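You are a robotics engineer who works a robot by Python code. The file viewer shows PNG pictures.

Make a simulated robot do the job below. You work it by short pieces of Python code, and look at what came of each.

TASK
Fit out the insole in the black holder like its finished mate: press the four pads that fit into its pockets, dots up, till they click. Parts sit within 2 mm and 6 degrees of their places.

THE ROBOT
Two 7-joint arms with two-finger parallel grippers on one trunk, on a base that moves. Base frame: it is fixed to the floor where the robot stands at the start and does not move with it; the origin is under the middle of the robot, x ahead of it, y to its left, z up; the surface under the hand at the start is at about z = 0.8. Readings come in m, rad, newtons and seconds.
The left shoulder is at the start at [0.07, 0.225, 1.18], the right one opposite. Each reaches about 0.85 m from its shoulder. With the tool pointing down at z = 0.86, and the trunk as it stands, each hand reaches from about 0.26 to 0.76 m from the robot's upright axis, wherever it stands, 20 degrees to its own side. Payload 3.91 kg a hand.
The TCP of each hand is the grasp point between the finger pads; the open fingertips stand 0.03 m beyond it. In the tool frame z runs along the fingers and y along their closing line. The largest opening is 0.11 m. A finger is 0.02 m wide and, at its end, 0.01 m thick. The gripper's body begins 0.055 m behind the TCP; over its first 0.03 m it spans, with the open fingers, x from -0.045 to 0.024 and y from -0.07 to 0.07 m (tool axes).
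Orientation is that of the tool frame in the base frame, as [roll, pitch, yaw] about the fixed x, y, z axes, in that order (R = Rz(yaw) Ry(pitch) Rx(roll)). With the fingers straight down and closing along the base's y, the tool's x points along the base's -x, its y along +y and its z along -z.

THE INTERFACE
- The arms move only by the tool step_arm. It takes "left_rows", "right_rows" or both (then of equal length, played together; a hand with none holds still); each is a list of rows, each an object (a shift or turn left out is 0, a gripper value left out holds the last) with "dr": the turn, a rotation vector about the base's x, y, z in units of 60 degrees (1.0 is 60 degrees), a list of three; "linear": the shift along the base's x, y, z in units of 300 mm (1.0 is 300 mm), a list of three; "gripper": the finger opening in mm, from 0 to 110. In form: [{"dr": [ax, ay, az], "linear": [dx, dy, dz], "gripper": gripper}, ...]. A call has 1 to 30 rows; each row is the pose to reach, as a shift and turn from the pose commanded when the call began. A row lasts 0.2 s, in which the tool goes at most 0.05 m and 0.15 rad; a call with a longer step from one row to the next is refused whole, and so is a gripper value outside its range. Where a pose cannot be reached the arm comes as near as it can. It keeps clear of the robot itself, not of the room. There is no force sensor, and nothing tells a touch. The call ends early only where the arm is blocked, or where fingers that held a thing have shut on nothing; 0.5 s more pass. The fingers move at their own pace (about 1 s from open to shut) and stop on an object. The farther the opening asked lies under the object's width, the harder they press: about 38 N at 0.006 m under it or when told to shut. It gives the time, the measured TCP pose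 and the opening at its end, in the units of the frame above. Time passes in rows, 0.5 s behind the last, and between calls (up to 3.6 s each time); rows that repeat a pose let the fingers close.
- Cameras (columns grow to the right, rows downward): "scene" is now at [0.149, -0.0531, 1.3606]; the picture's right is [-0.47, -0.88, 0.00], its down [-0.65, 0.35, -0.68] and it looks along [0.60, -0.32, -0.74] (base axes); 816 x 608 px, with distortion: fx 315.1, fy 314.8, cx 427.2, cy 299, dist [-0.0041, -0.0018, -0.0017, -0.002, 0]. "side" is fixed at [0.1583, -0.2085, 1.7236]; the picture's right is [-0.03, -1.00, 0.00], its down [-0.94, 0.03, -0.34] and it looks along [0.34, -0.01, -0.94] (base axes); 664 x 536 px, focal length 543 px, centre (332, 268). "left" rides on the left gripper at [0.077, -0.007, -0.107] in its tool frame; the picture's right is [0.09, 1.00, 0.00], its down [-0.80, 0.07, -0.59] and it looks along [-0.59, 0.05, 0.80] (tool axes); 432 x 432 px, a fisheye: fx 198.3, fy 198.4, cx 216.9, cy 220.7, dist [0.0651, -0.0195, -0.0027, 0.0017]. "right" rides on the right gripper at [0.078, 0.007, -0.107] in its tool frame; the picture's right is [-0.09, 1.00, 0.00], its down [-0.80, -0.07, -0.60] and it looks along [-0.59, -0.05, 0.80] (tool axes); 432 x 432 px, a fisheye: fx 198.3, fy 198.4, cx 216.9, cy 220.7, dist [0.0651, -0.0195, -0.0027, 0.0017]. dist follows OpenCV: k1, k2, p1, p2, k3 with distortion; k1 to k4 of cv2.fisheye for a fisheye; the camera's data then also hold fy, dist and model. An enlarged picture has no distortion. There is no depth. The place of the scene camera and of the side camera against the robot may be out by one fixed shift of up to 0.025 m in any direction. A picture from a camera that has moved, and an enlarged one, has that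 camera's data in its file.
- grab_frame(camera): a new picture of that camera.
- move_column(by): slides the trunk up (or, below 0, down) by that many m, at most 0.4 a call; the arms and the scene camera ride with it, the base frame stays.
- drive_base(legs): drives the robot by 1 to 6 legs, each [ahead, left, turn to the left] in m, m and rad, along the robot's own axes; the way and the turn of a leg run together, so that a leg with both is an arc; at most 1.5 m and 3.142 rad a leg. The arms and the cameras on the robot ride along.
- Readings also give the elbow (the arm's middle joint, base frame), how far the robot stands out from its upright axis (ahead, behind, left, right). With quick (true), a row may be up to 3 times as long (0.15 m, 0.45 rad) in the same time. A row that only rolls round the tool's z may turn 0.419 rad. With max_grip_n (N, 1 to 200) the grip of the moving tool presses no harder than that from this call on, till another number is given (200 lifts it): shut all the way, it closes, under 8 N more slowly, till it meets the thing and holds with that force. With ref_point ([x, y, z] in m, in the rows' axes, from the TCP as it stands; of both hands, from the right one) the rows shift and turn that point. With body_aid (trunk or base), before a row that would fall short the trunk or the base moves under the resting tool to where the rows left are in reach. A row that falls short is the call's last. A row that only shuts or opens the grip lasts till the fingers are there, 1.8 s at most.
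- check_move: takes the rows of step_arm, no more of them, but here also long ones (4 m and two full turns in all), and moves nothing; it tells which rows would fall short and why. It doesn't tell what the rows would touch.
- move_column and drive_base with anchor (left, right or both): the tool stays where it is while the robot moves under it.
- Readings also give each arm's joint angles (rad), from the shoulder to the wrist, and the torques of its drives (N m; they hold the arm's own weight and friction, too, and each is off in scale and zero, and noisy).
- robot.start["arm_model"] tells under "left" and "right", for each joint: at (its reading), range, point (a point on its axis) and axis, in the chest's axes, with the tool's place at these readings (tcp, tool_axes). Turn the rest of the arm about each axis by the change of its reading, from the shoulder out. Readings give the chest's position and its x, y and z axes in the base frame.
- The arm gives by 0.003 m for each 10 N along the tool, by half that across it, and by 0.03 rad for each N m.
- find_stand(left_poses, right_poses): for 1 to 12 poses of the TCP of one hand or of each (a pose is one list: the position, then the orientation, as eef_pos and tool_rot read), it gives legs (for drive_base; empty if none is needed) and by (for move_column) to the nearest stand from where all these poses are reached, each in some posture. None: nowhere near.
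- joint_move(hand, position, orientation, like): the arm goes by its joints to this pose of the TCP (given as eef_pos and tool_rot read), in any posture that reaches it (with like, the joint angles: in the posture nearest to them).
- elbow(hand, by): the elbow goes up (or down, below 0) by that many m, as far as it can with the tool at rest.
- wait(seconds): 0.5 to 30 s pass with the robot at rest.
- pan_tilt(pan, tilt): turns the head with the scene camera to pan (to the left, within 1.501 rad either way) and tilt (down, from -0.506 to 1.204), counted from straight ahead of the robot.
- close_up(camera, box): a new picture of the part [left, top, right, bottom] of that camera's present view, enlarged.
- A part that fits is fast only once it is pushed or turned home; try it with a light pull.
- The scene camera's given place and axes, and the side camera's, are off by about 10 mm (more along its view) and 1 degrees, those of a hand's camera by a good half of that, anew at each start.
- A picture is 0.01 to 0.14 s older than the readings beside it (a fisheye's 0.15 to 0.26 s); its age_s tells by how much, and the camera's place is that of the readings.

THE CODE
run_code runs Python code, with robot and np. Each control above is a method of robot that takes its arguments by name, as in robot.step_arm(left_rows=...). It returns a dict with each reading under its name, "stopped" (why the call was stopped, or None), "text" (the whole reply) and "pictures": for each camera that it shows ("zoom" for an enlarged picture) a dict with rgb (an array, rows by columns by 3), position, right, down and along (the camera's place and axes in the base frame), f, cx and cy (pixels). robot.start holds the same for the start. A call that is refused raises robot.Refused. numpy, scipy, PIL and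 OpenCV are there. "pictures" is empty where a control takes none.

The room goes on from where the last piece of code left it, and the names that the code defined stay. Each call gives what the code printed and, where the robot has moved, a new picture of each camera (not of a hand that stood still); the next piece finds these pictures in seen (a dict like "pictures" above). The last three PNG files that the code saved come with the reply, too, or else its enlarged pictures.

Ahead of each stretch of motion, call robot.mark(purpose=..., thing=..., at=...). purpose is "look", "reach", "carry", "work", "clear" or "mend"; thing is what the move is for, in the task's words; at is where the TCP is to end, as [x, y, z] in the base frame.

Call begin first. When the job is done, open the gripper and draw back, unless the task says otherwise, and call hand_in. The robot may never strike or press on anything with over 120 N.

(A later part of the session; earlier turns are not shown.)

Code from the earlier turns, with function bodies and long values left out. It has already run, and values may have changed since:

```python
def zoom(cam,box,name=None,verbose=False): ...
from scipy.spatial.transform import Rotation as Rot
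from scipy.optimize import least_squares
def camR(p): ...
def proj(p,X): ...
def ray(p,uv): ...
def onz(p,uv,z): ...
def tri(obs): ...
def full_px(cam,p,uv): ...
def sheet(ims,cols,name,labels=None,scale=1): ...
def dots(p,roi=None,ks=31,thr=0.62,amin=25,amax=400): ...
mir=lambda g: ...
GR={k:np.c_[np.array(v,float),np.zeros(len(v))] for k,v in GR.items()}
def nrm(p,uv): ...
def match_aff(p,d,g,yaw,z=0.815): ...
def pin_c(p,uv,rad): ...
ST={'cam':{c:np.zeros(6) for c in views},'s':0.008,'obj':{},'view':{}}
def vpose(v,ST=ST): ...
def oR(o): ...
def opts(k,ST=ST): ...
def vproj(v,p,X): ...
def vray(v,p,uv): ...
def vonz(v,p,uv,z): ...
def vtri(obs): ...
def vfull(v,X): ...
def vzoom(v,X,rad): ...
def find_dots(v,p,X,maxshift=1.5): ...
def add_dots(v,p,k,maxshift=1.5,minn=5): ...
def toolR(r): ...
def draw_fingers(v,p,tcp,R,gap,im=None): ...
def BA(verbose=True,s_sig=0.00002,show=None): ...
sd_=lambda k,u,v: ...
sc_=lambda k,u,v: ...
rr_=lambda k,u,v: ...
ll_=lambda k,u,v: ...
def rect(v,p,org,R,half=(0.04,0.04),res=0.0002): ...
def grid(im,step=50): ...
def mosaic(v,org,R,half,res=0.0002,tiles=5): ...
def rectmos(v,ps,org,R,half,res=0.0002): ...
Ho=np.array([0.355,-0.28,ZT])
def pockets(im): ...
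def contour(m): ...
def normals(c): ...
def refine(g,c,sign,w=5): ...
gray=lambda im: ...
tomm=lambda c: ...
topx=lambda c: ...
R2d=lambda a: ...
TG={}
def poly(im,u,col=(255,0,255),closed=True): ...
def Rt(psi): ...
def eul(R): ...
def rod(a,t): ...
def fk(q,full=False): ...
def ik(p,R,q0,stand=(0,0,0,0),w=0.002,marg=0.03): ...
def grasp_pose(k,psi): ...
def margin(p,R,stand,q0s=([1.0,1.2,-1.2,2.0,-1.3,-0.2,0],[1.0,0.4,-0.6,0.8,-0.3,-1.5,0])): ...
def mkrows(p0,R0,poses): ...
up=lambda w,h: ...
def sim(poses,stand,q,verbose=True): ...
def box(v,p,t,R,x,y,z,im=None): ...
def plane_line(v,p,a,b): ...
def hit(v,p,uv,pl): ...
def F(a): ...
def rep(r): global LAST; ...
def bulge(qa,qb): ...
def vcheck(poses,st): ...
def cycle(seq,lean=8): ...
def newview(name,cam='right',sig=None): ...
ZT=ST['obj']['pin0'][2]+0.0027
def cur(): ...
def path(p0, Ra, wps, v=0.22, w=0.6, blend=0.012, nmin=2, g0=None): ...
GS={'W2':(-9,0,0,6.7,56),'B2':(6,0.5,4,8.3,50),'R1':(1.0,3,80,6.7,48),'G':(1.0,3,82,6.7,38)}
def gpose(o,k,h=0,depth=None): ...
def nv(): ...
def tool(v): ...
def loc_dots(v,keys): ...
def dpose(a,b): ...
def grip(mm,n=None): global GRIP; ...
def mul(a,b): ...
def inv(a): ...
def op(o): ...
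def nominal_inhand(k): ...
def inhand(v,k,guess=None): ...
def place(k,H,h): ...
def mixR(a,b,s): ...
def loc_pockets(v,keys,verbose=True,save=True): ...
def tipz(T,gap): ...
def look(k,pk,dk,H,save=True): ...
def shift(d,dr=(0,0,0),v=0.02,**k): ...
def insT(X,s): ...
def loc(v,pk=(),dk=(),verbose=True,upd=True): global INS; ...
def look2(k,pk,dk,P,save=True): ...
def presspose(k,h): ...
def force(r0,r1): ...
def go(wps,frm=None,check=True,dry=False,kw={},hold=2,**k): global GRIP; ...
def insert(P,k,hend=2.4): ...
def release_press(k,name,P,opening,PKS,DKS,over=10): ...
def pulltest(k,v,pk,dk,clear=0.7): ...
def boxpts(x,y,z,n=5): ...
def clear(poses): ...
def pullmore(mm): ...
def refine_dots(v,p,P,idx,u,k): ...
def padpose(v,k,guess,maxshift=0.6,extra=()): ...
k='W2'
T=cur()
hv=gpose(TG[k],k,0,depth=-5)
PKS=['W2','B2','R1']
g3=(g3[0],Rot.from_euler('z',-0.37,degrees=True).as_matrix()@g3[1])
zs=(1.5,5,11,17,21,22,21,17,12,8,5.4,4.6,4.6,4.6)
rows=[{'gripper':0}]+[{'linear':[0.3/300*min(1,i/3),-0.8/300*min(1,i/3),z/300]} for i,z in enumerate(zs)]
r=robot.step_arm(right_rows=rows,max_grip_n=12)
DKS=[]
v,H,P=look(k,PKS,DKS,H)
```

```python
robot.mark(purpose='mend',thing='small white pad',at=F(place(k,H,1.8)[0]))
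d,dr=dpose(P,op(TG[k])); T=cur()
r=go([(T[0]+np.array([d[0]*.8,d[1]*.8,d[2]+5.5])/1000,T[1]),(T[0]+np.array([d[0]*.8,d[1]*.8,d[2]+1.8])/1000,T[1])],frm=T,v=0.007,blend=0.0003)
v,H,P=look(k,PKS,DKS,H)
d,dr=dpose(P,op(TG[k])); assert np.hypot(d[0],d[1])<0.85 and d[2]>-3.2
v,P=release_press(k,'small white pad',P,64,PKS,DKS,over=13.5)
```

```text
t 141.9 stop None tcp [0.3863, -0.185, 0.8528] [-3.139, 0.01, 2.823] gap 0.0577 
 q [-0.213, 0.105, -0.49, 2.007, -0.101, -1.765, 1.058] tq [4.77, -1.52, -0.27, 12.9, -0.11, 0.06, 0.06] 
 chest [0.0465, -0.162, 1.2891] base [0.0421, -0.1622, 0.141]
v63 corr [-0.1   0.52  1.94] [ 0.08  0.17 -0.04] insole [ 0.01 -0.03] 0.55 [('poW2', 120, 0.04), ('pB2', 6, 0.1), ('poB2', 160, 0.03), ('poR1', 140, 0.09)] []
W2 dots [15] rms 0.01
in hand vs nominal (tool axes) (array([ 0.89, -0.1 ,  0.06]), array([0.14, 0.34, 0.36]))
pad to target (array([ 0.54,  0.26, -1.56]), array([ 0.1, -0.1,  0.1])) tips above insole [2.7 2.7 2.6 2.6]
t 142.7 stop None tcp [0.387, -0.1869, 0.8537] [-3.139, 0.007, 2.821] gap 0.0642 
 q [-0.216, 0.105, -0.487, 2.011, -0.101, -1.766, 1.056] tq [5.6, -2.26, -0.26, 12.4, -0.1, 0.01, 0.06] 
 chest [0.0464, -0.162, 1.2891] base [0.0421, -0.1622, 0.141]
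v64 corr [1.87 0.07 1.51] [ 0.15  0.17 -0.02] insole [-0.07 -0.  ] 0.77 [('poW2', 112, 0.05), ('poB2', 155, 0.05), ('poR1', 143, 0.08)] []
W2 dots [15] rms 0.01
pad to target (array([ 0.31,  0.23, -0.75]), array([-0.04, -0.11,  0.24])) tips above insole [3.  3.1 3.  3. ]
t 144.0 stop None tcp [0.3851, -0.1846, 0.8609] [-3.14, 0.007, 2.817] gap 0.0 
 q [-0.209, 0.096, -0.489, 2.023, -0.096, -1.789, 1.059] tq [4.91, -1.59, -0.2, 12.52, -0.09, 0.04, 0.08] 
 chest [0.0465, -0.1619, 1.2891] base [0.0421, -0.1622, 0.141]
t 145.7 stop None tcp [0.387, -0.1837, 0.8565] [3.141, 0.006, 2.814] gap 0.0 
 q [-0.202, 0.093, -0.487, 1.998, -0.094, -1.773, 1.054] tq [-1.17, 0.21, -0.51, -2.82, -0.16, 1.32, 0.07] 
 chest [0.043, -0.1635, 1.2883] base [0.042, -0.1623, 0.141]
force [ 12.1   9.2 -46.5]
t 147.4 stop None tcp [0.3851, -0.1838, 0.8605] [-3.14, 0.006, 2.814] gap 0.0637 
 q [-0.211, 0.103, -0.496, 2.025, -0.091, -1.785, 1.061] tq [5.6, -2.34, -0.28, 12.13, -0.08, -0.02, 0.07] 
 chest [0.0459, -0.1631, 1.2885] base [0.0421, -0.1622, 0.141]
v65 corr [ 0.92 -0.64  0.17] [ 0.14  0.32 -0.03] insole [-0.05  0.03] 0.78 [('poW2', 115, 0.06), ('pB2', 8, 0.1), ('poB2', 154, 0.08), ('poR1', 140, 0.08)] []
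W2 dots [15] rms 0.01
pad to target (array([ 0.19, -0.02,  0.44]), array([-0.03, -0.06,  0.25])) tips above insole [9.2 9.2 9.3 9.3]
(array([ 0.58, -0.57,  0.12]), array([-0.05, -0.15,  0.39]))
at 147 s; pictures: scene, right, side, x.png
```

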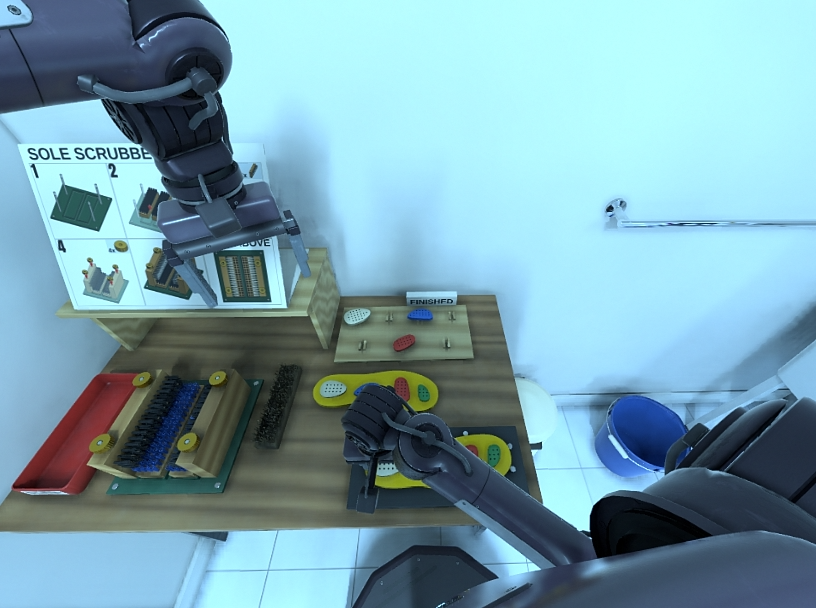

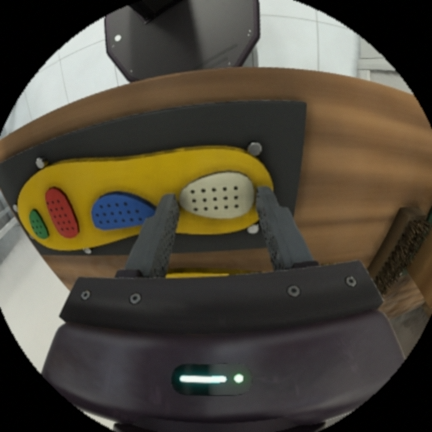

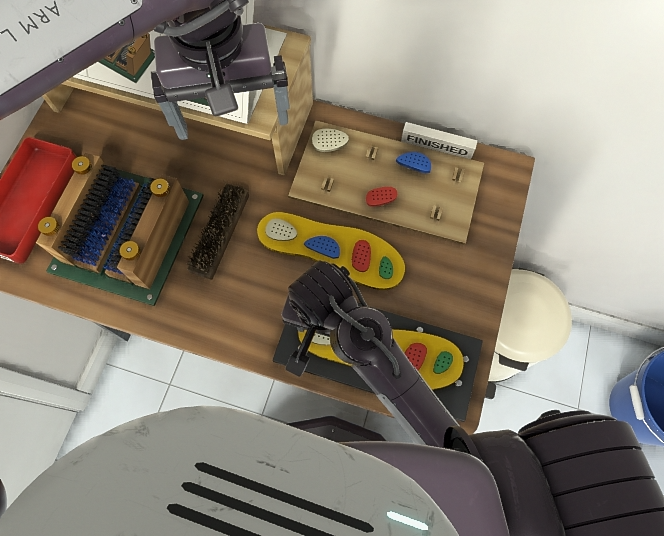

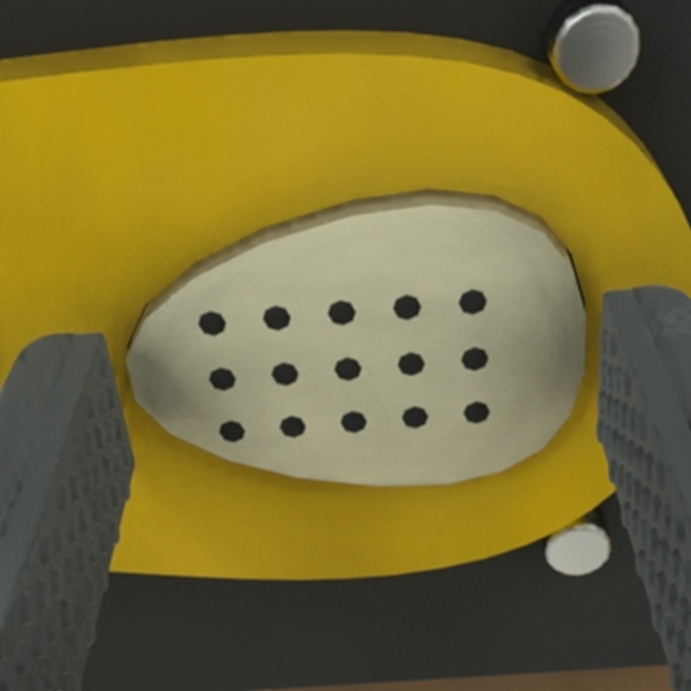

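```python
g3=gpose(TG[k],k,0,depth=(TG[k][2]-ZT)*1000-0.8); g3=(g3[0]+[-0.0001,-0.0003,0],Rot.from_euler('z',-0.25,degrees=True).as_matrix()@g3[1])
robot.mark(purpose='work',thing='small white pad',at=F(g3[0]+[0,0,0.003]))
go([g3],frm=tool(v),v=0.02,hold=0); grip(0,4)
v,P=look2(k,PKS,[],op(TG[k]),False)
pullmore(2.8)
v,P=look2(k,PKS,[],P,False)
```

```text
t 148.9 stop None tcp [0.3861, -0.1864, 0.8506] [-3.14, 0.006, 2.823] gap 0.0637 
 q [-0.216, 0.105, -0.485, 2.004, -0.093, -1.759, 1.047] tq [4.88, -2.25, -0.27, 11.96, -0.18, -0.05, 0.06] 
 chest [0.0457, -0.1631, 1.2885] base [0.042, -0.1622, 0.141]
t 149.8 stop None tcp [0.3858, -0.1853, 0.8515] [3.141, 0.004, 2.823] gap 0.0577 
 q [-0.22, 0.103, -0.483, 2.005, -0.093, -1.758, 1.044] tq [3.63, -0.71, -0.07, 11.57, -0.07, -0.3, 0.09] 
 chest [0.0457, -0.162, 1.289] base [0.0421, -0.1622, 0.141]
v66 corr [1.61 0.2  1.03] [ 0.25  0.05 -0.02] insole [-0.07 -0.01] 0.79 [('poW2', 115, 0.04), ('pB2', 8, 0.08), ('poB2', 157, 0.07), ('poR1', 145, 0.07)] []
W2 dots [15] rms 0.01
pad to target (array([ 0.19, -0.05,  0.37]), array([-0.06, -0.05,  0.26])) tips above insole [0.5 0.7 0.6 0.8]
t 150.9 stop None tcp [0.3865, -0.1868, 0.8531] [3.139, 0.001, 2.82] gap 0.0577 
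 q [-0.218, 0.098, -0.48, 2.007, -0.091, -1.765, 1.04] tq [6.2, -2.08, 0.01, 12.58, -0.13, -0.15, -0.01] 
 chest [0.0455, -0.1625, 1.289] base [0.042, -0.1622, 0.141]
v67 corr [-0.6   0.72 -0.53] [-0.12  0.17 -0.05] insole [ 0.03 -0.04] 0.55 [('poW2', 118, 0.04), ('pB2', 11, 0.09), ('poB2', 156, 0.05), ('poR1', 140, 0.08)] []
W2 dots [15] rms 0.01
pad to target (array([ 0.19, -0.04,  0.43]), array([-0.02, -0.13,  0.21])) tips above insole [0.8 0.7 0.8 0.8]
at 151 s; pictures: scene, right, side, x.png
```

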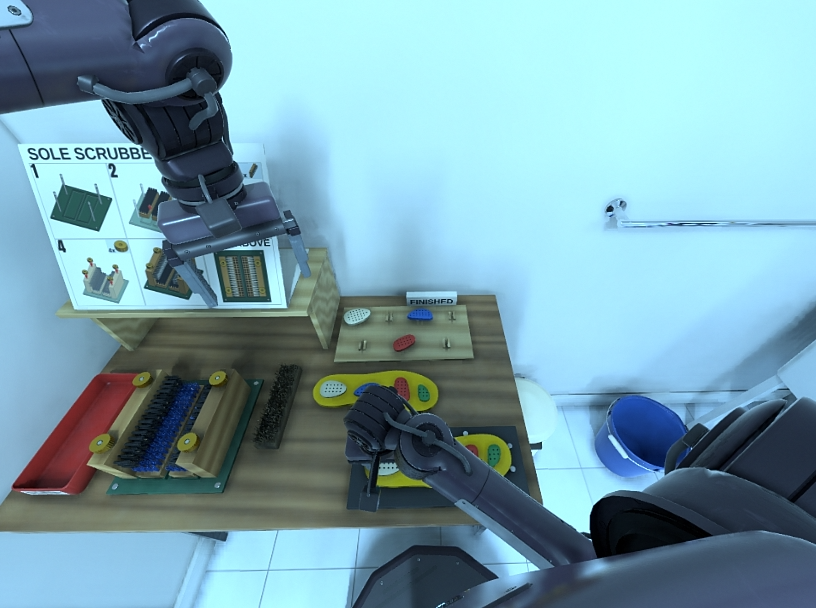

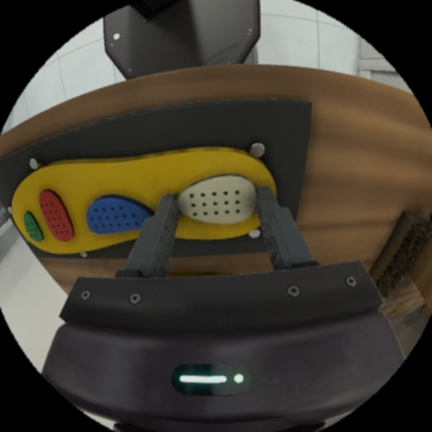

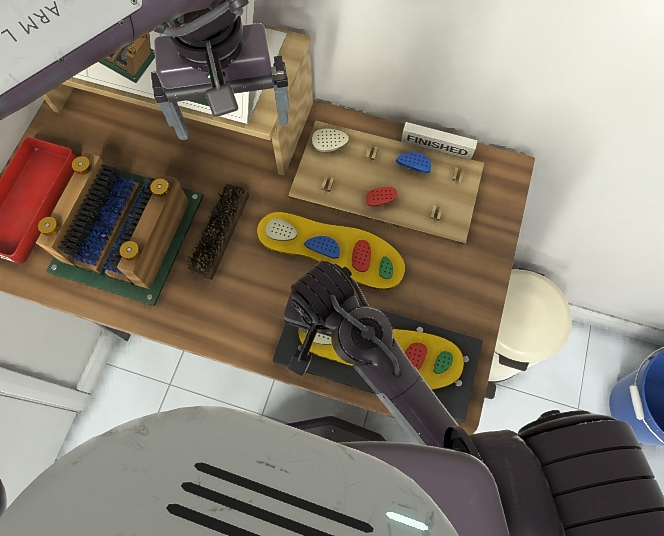

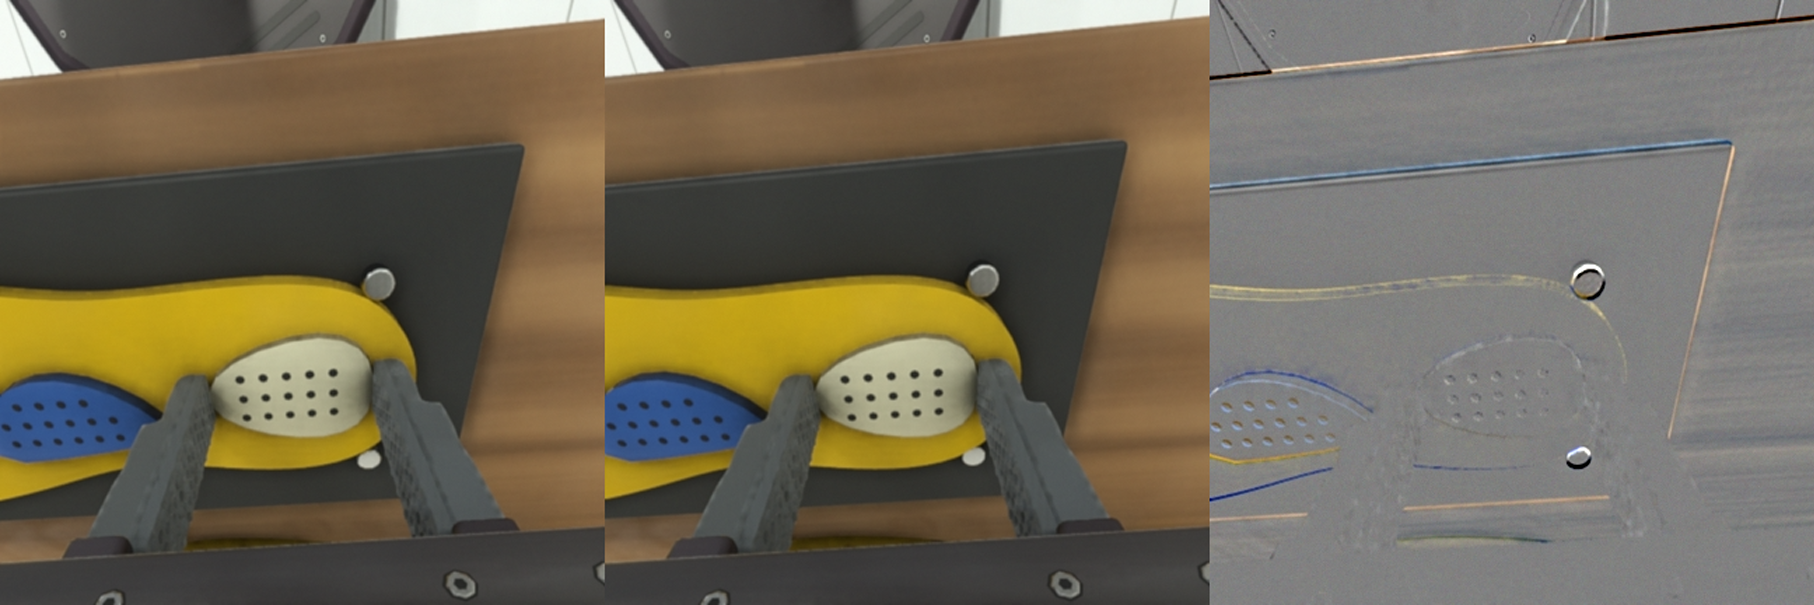

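```python
T=cur(); robot.mark(purpose='clear',thing='small white pad',at=F(T[0]-[0,0,0.002]))
r=robot.step_arm(right_rows=[{'linear':[0,0,-0.0016/0.3]},{'linear':[0,0,-0.0016/0.3],'gripper':62}],max_grip_n=8); GRIP=62; rep(r)
k='B2'; GS['B2']=(0.35,11.5,90,5.5,74); T=cur(); a=presspose(k,7)
robot.mark(purpose='work',thing='blue arch pad',at=F(presspose(k,0)[0]))
r0=go([(T[0]+[0,0,0.018],T[1],62),(T[0]*0.9+a[0]*0.1+[0,0,0.018],T[1],58),(T[0]*0.15+a[0]*0.85+[0,0,0.008],a[1],2),a+(2,)],frm=T,v=0.07,blend=0.004,kw={'max_grip_n':200},hold=1)
PKS=['B2','W2','R1']; v=nv(); loc(v,PKS,[]); T=tool(v); print(dpose(T,a)); assert LAST['right_finger_gap']<0.01
r1=go([presspose(k,-14)],frm=T,v=0.02,hold=0); print('force',force(r0,r1)); assert r1['stopped'] is None
g2=gpose(TG[k],k,0,depth=-5)
go([presspose(k,4)+(2,),g2+(74,)],frm=presspose(k,-14),v=0.025,blend=0.001,hold=1)
v,P=look2(k,PKS,[],op(TG[k])); print(dpose(tool(v),g2))
```

```text
t 151.8 stop None tcp [0.3866, -0.1864, 0.8526] [3.14, 0.011, 2.82] gap 0.0617 
 q [-0.215, 0.106, -0.489, 2.007, -0.091, -1.758, 1.051] tq [4.89, -1.46, -0.13, 12.69, -0.14, 0.09, 0.07] 
 chest [0.0454, -0.1617, 1.2882] base [0.0421, -0.1622, 0.141]
t 154.3 stop None tcp [0.365, -0.2665, 0.8639] [3.14, -0.005, 2.818] gap 0.0 
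 q [-0.442, 0.087, -0.243, 2.201, -0.126, -1.751, 0.841] tq [2.87, 0.01, -0.38, 12.09, -0.12, 0.04, 0.11] 
 chest [0.0451, -0.162, 1.2886] base [0.0421, -0.1622, 0.141]
v68 corr [1.17 0.3  0.99] [ 0.14  0.2  -0.04] insole [-0.06 -0.02] 0.49 [('poB2', 134, 0.04), ('poW2', 126, 0.05), ('pR1', 30, 0.27), ('poR1', 125, 0.02)] []
(array([-1.12, -0.49, -0.24]), array([-0.42, -0.36, -0.16]))
t 156.1 stop None tcp [0.3639, -0.2668, 0.8579] [-3.137, 0.005, 2.818] gap 0.0 
 q [-0.438, 0.105, -0.251, 2.178, -0.122, -1.73, 0.857] tq [-3.32, 0.89, -0.13, -3.6, -0.14, 0.83, 0.08] 
 chest [0.0429, -0.1615, 1.2897] base [0.042, -0.1622, 0.141]
force [  9.1   3.7 -47. ]
t 158.5 stop None tcp [0.3723, -0.268, 0.8633] [-3.138, 0.002, 2.814] gap 0.0739 
 q [-0.417, 0.091, -0.239, 2.18, -0.119, -1.756, 0.838] tq [3.0, -0.13, -0.28, 12.6, -0.1, -0.02, 0.08] 
 chest [0.0461, -0.163, 1.2896] base [0.042, -0.1622, 0.141]
v69 corr [ 0.45 -0.01  1.13] [ 0.13  0.22 -0.04] insole [-0.02  0.  ] 0.56 [('poB2', 84, 0.1), ('poW2', 71, 0.1), ('pR1', 17, 0.12), ('poR1', 97, 0.02)] []
B2 dots [17] rms 0.01
pad to target (array([ 0.03, -0.  ,  0.39]), array([-0.05, -0.12,  0.64])) tips above insole [11.9 11.6 12.  11.7]
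(array([1.28, 0.54, 0.44]), array([ 0.16, -0.23, -0.03]))
at 159 s; pictures: scene, right, side, x.png
```

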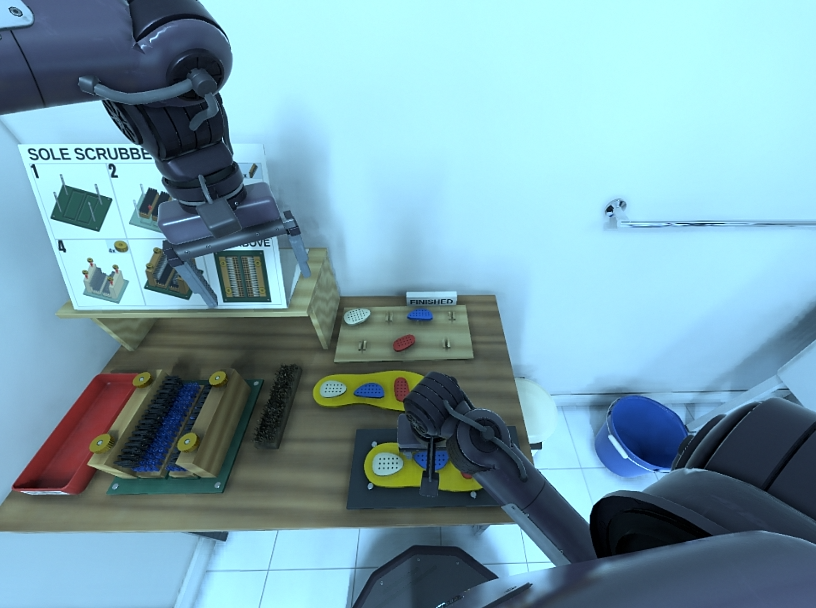

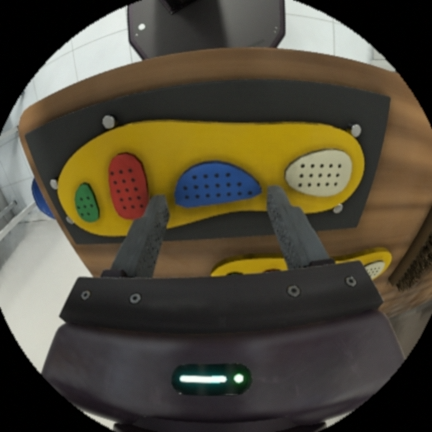

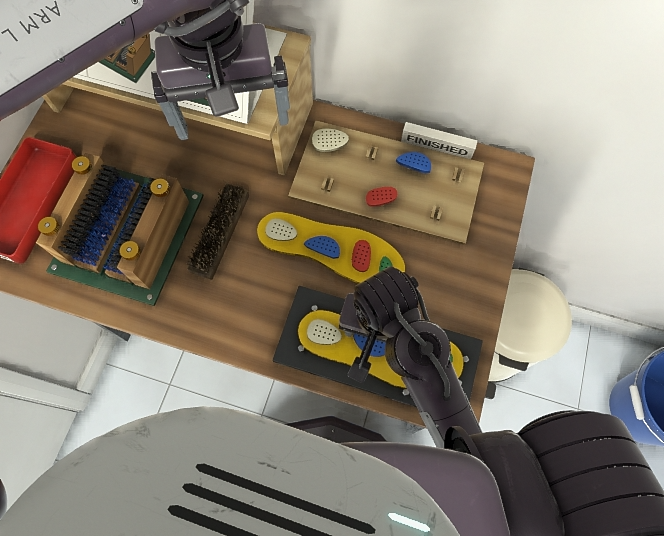

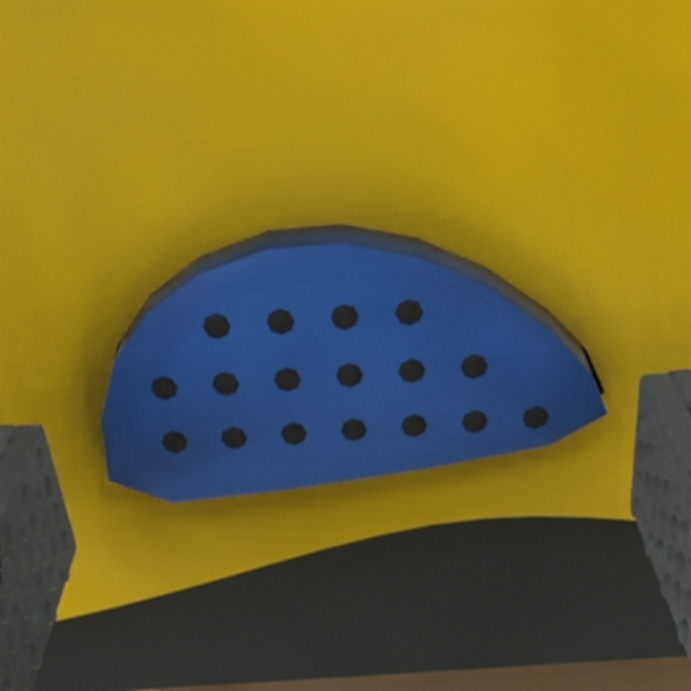

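```python
g3=gpose(TG[k],k,0,depth=(TG[k][2]-ZT)*1000-1.6)
robot.mark(purpose='work',thing='blue arch pad',at=F(g3[0]+[0,0,0.003]))
go([g3],frm=tool(v),v=0.02,hold=0); grip(0,3.5)
v,P=look2(k,PKS,[],op(TG[k]),False)
A=zoom('right',[110,70,330,290]); T=cur(); ax=oR(TG[k])[:,1]; dR=Rot.from_rotvec(ax*np.radians(1.0)).as_matrix(); tip=T[0]+T[1][:,2]*0.03
go([(tip+dR@(T[0]-tip)+[0,0,0.0028],dR@T[1])],frm=T,v=0.008,hold=1)
B=zoom('right',[110,70,330,290])
v,P=look2(k,PKS,[],P,False)
df=np.clip(128+2*(B['rgb']*(A['rgb'].mean()/B['rgb'].mean())-A['rgb']),0,255).astype(np.uint8); sheet([A['rgb'],B['rgb'],df],3,'x',scale=1.4)
```

```text
t 159.9 stop None tcp [0.3755, -0.2673, 0.8524] [-3.138, 0.002, 2.814] gap 0.0739 
 q [-0.41, 0.094, -0.243, 2.147, -0.117, -1.726, 0.841] tq [3.02, -0.14, -0.21, 12.29, -0.09, 0.07, 0.03] 
 chest [0.046, -0.163, 1.2896] base [0.0421, -0.1622, 0.141]
t 160.7 stop None tcp [0.3755, -0.2673, 0.8523] [-3.137, 0.008, 2.815] gap 0.0679 
 q [-0.412, 0.105, -0.248, 2.149, -0.117, -1.721, 0.852] tq [3.13, -0.3, -0.35, 12.64, -0.09, 0.13, 0.06] 
 chest [0.046, -0.163, 1.2896] base [0.0421, -0.1622, 0.141]
v70 corr [ 0.29 -0.58  0.36] [ 0.17  0.19 -0.06] insole [-0.02  0.03] 0.37 [('poB2', 100, 0.08), ('poW2', 72, 0.11), ('pR1', 29, 0.31), ('poR1', 101, 0.06)] []
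B2 dots [17] rms 0.01
pad to target (array([0.1 , 0.08, 0.38]), array([-0.09, -0.08,  0.64])) tips above insole [1.7 1.4 1.6 1.3]
t 161.8 stop None tcp [0.3744, -0.2684, 0.855] [3.13, 0.008, 2.813] gap 0.0679 
 q [-0.428, 0.086, -0.23, 2.162, -0.117, -1.714, 0.827] tq [3.68, 0.02, -0.53, 12.53, -0.13, -0.01, 0.1] 
 chest [0.0461, -0.163, 1.2896] base [0.0421, -0.1622, 0.141]
v71 corr [3.06 0.07 0.  ] [-0.49  0.85 -0.05] insole [-0.08 -0.  ] 0.25 [('poB2', 87, 0.1), ('poW2', 73, 0.1), ('pR1', 33, 0.27), ('poR1', 96, 0.02)] []
B2 dots [17] rms 0.02
pad to target (array([0.09, 0.14, 0.38]), array([-0.13, -0.15,  0.6 ])) tips above insole [1.4 1.3 1.6 1.4]
at 162 s; pictures: scene, right, side, x.png
```

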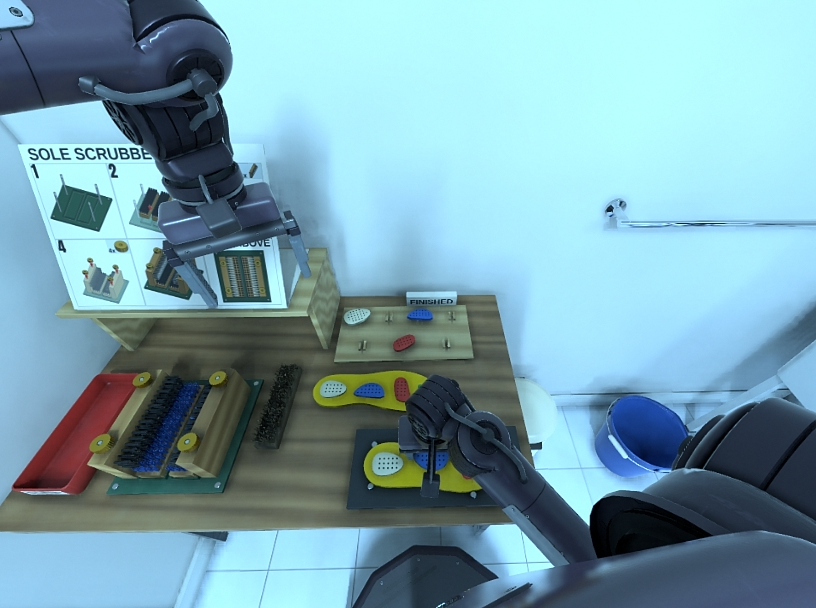

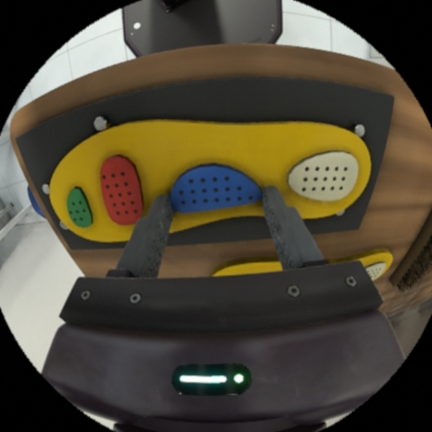

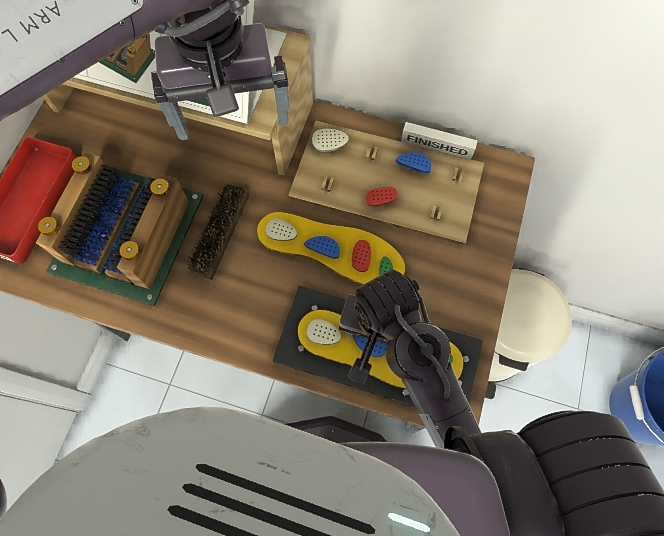

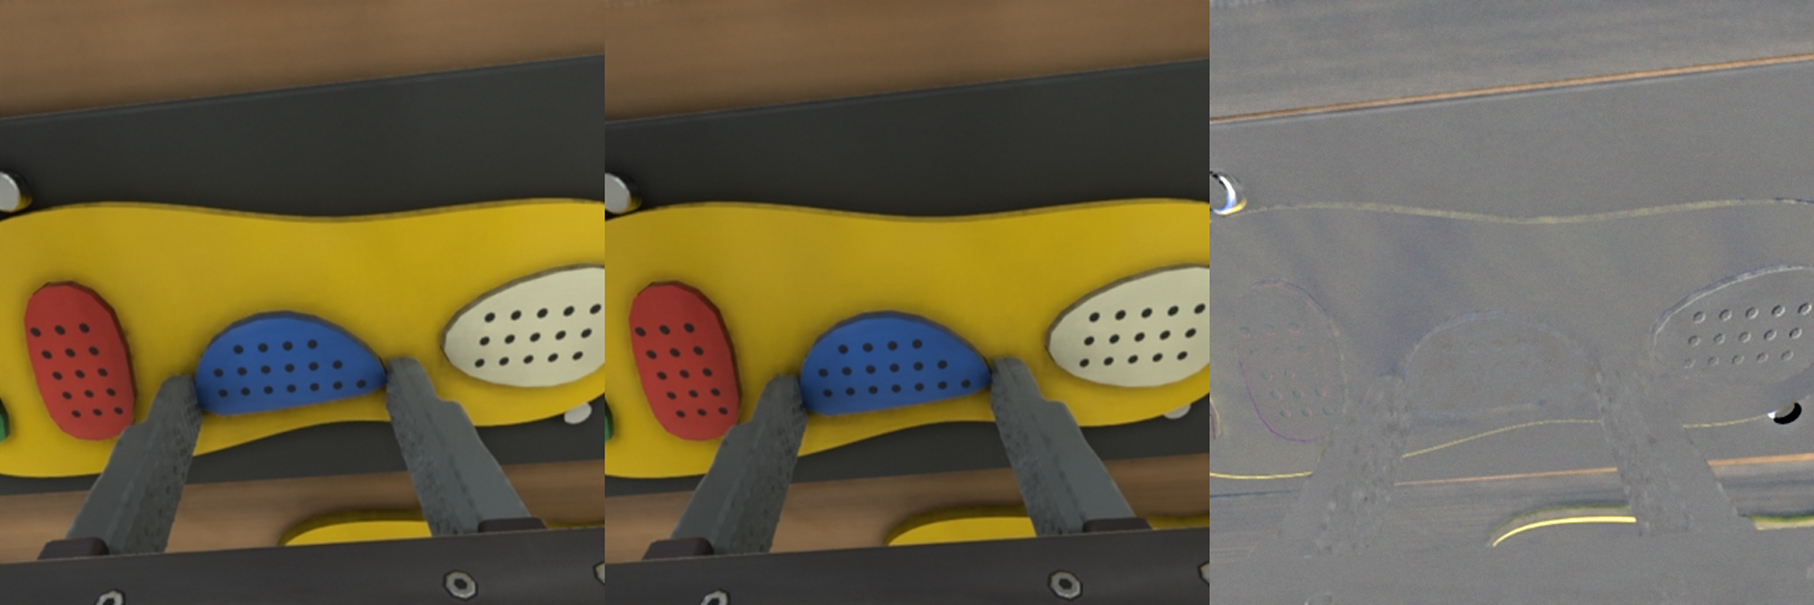

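```python
T=cur(); tip=T[0]+T[1][:,2]*0.03; e=(tip+dR.T@(T[0]-tip)-[0,0,0.002],dR.T@T[1]); fin=e[0]+[0.0,-0.02,0.085]
robot.mark(purpose='clear',thing='blue arch pad',at=F(fin))
rows=mkrows(*T,[e,e,e+(73,)]); r=robot.step_arm(right_rows=rows,max_grip_n=8); GRIP=73; rep(r)
Rf=Rot.from_euler('y',-8,degrees=True).as_matrix()@e[1]
go([(e[0]+[0,0,0.02],e[1],73),(fin,Rf,90)],frm=e,v=0.1,kw={'max_grip_n':200},hold=1)
v=nv(); loc(v,['W2','B2','R1','G'],['mW','mB','mR','mG'])
newview('s3',cam='scene'); loc_dots('s3',['mW','R2','W1','B1'])
for kk in TG:
    Q,_=padpose(v,kk,op(TG[kk])); print(kk,dpose(Q,op(TG[kk])))
for kk in ('W1','B1','R2','mW','mB'):
    try: Q,_=padpose('side',kk,op(ST['obj'][kk])); print(kk,dpose(Q,op(ST['obj'][kk])))
    except Exception as ex: print(kk,'hidden')
q=vzoom(v,Ho,0.15); sheet([q['rgb']],1,'x',scale=2)
```

```text
t 163.2 stop None tcp [0.3749, -0.2669, 0.8533] [-3.141, 0.002, 2.815] gap 0.0786 
 q [-0.417, 0.093, -0.239, 2.154, -0.115, -1.724, 0.836] tq [3.64, -0.68, -0.07, 12.78, -0.13, -0.02, 0.05] 
 chest [0.0461, -0.163, 1.2896] base [0.0421, -0.1622, 0.141]
t 165.0 stop None tcp [0.3756, -0.2875, 0.9378] [3.099, 0.136, 2.811] gap 0.0895 
 q [-0.457, 0.148, -0.22, 2.426, -0.115, -1.819, 0.841] tq [1.63, 0.72, -0.05, 12.42, -0.06, 0.09, 0.06] 
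 chest [0.046, -0.1632, 1.2896] base [0.0421, -0.1622, 0.141]
v72 corr [ 0.8  -1.47  0.72] [0.23 0.21 0.03] insole [-0.26 -0.22] 0.38 [('poW2', 99, 0.1), ('poB2', 104, 0.0), ('pR1', 21, 0.33), ('poR1', 118, 0.01), ('pG', 57, 0.07), ('poG', 84, 0.09)] [('mW', 15, 0.03), ('mR', 15, 0.04), ('mG', 7, 0.07)]
s3 corr [ 1.18 -0.57  0.12] [-0.02  0.01  0.01] [('mW', 15, 0.04), ('R2', 15, 0.06), ('W1', 27, 0.03), ('B1', 17, 0.04)]
W2 dots [15] rms 0.01
W2 (array([ 0.23, -0.09,  0.52]), array([-0.05,  0.03,  0.2 ]))
B2 dots [17] rms 0.01
B2 (array([0.07, 0.08, 0.64]), array([-0.04,  0.08,  0.61]))
R1 dots [15] rms 0.02
R1 (array([-0.03,  0.1 ,  0.04]), array([-0.1 ,  0.09,  0.18]))
G dots [7, 7, 7] rms 0.03
G (array([-0.21, -0.07,  0.52]), array([-0.05, -0.01, -0.43]))
W1 dots [27] rms 0.04
W1 (array([ 0.45,  0.03, -0.77]), array([-0.03, -0.1 , -0.01]))
B1 dots [17] rms 0.07
B1 (array([ 0.39, -0.11, -0.72]), array([ 0.  , -0.12, -0.02]))
R2 dots [15] rms 0.04
R2 (array([ 0.36, -0.04, -0.78]), array([ 0.03, -0.12,  0.02]))
mW dots [15] rms 0.06
mW (array([-0.04,  0.06, -0.11]), array([0.01, 0.02, 0.  ]))
mB dots [17] rms 0.09
mB (array([ 0.13,  0.04, -0.41]), array([ 0.01, -0.12,  0.01]))
at 165 s; pictures: scene, right, side, x.png
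```

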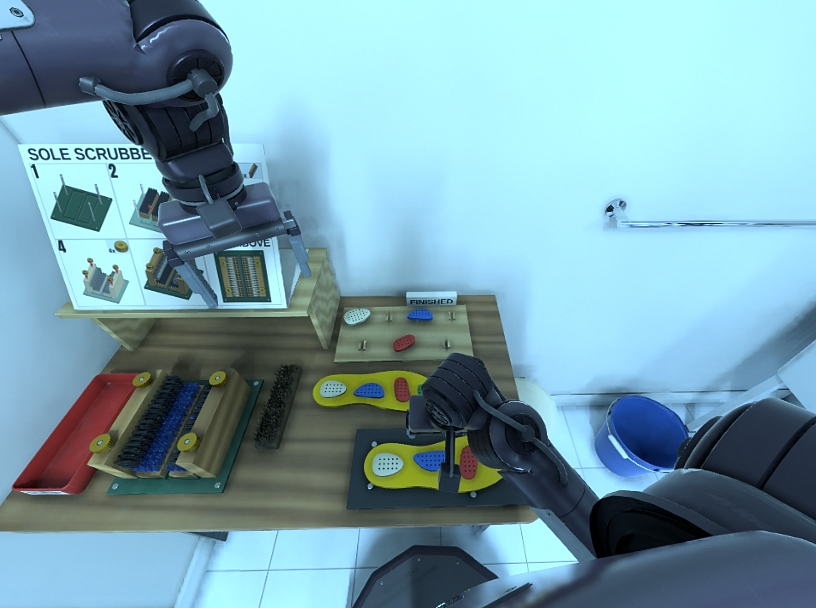

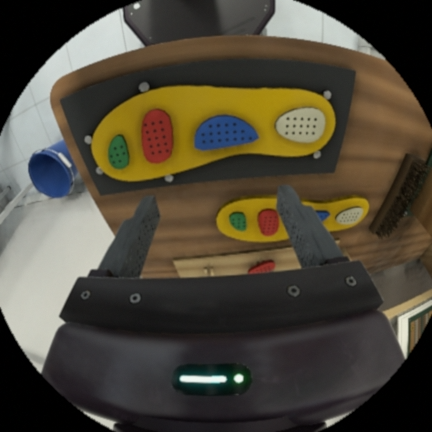

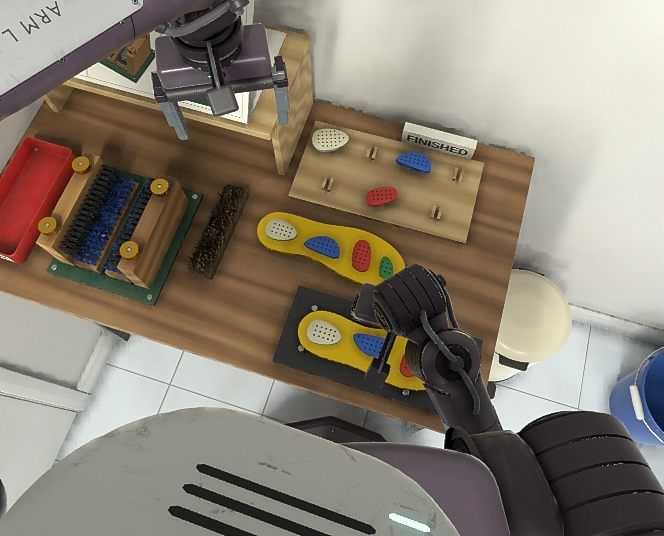

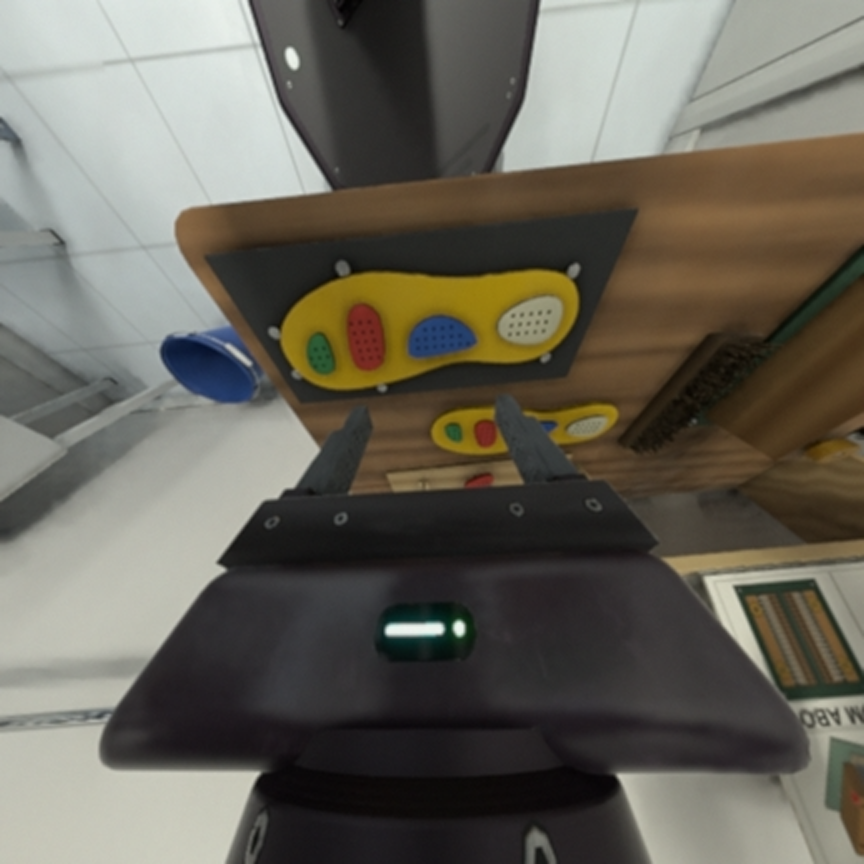

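```python
newview('l3',cam='left'); loc_dots('l3',['mW','mB','mR','R2','W1','B1'])
for kk in TG:
    Q,_=padpose(v,kk,op(TG[kk]),extra=('s3',) if kk!='G' else ()); print(kk,'hand+head',dpose(Q,op(TG[kk])))
    try: Q,_=padpose(v,kk,op(TG[kk]),extra=('l3',)); print(kk,'hand+left',dpose(Q,op(TG[kk])))
    except Exception as ex: print(ex)
sheet([vzoom(v,TG[kk][:3],0.045)['rgb'] for kk in TG],4,'x')
```

```text
l3 corr [0.53 0.36 0.73] [-0.15 -0.06  0.16] [('mW', 15, 0.14), ('mB', 17, 0.18), ('mR', 15, 0.07), ('R2', 15, 0.37), ('W1', 23, 0.12), ('B1', 17, 0.09)]
W2 dots [15, 15] rms 0.43
W2 hand+head (array([ 0.22, -0.25,  0.91]), array([-0.12,  0.22,  0.22]))
W2 dots [15, 15] rms 0.07
W2 hand+left (array([ 0.33, -0.03,  0.33]), array([0.03, 0.04, 0.22]))
B2 dots [17, 17] rms 0.73
B2 hand+head (array([ 0.  , -0.03,  1.42]), array([0.21, 0.46, 0.68]))
B2 dots [17, 7] rms 0.1
B2 hand+left (array([0.2 , 0.06, 0.27]), array([-0.14, -0.15,  0.6 ]))
R1 dots [15, 14] rms 0.84
R1 hand+head (array([ 0.23, -0.08,  0.04]), array([-0.09,  0.19,  0.24]))
R1 dots [15] rms 0.02
R1 hand+left (array([-0.01,  0.07, -0.02]), array([-0.11,  0.05,  0.19]))
G dots [7, 7, 7] rms 0.03
G hand+head (array([-0.2 , -0.08,  0.5 ]), array([-0.06, -0.03, -0.43]))
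G dots [7, 7, 7] rms 0.03
G hand+left (array([-0.2 , -0.08,  0.51]), array([-0.06, -0.01, -0.43]))
at 165 s; pictures: x.png
```

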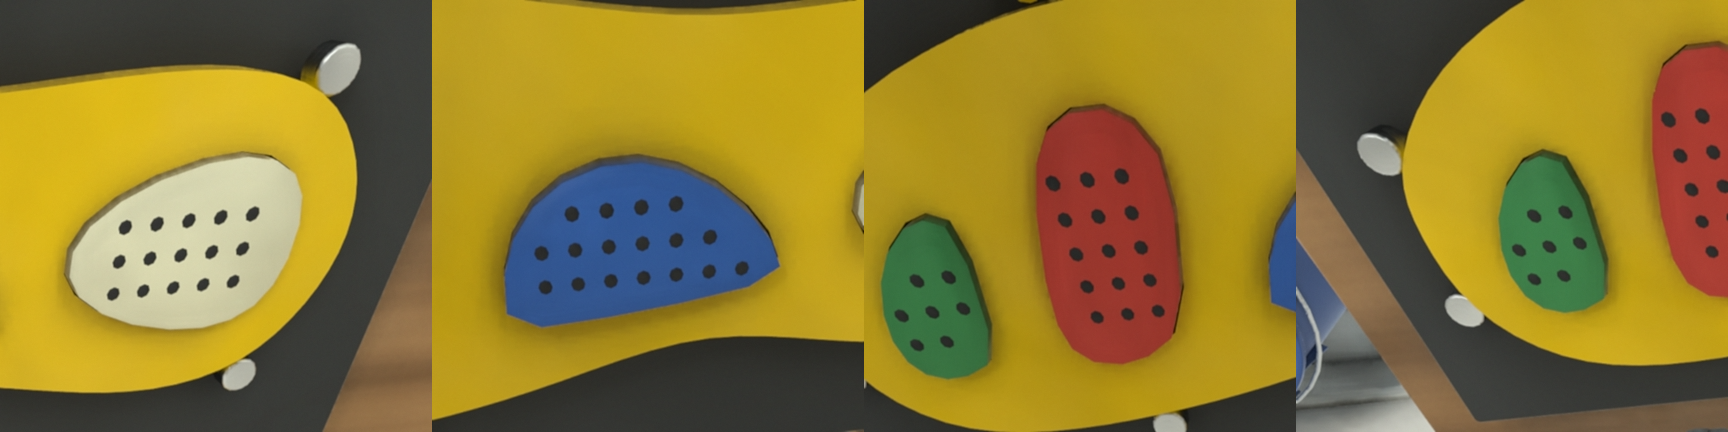

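```python
for kk in TG:
    zs=[]
    for rad in(0.024,0.028,0.032,0.04,0.046):
        t,R=op(TG[kk]); p=vzoom(v,t,rad); b=find_dots(v,p,t+(GR[kk]*0.008)@R.T,0.6); u=refine_dots(v,p,(t,R),b[1],b[2],kk)
        s=least_squares(lambda x:(vproj(v,p,t+x[:3]+(GR[kk][b[1]]*0.008)@(rod([0,0,1],x[3])@R).T)-u).ravel(),np.zeros(4),x_scale=0.001); zs.append(s.x[2]*1000)
    print(kk,np.round(zs,2),np.mean(zs).round(2))
sheet([p['rgb']],1,'x',scale=.3)
```

```text
W2 [-0.36 -0.37 -0.57 -0.16 -0.31] -0.35
B2 [-0.71 -0.38 -0.23 -0.26 -0.25] -0.37
R1 [-0.6   0.04 -0.52 -0.47 -0.46] -0.4
G [-0.59 -0.55 -0.75 -0.32 -0.68] -0.58
at 165 s; pictures: x.png
```

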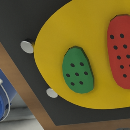

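Request:
hand_in()

```text
Handed in.
```

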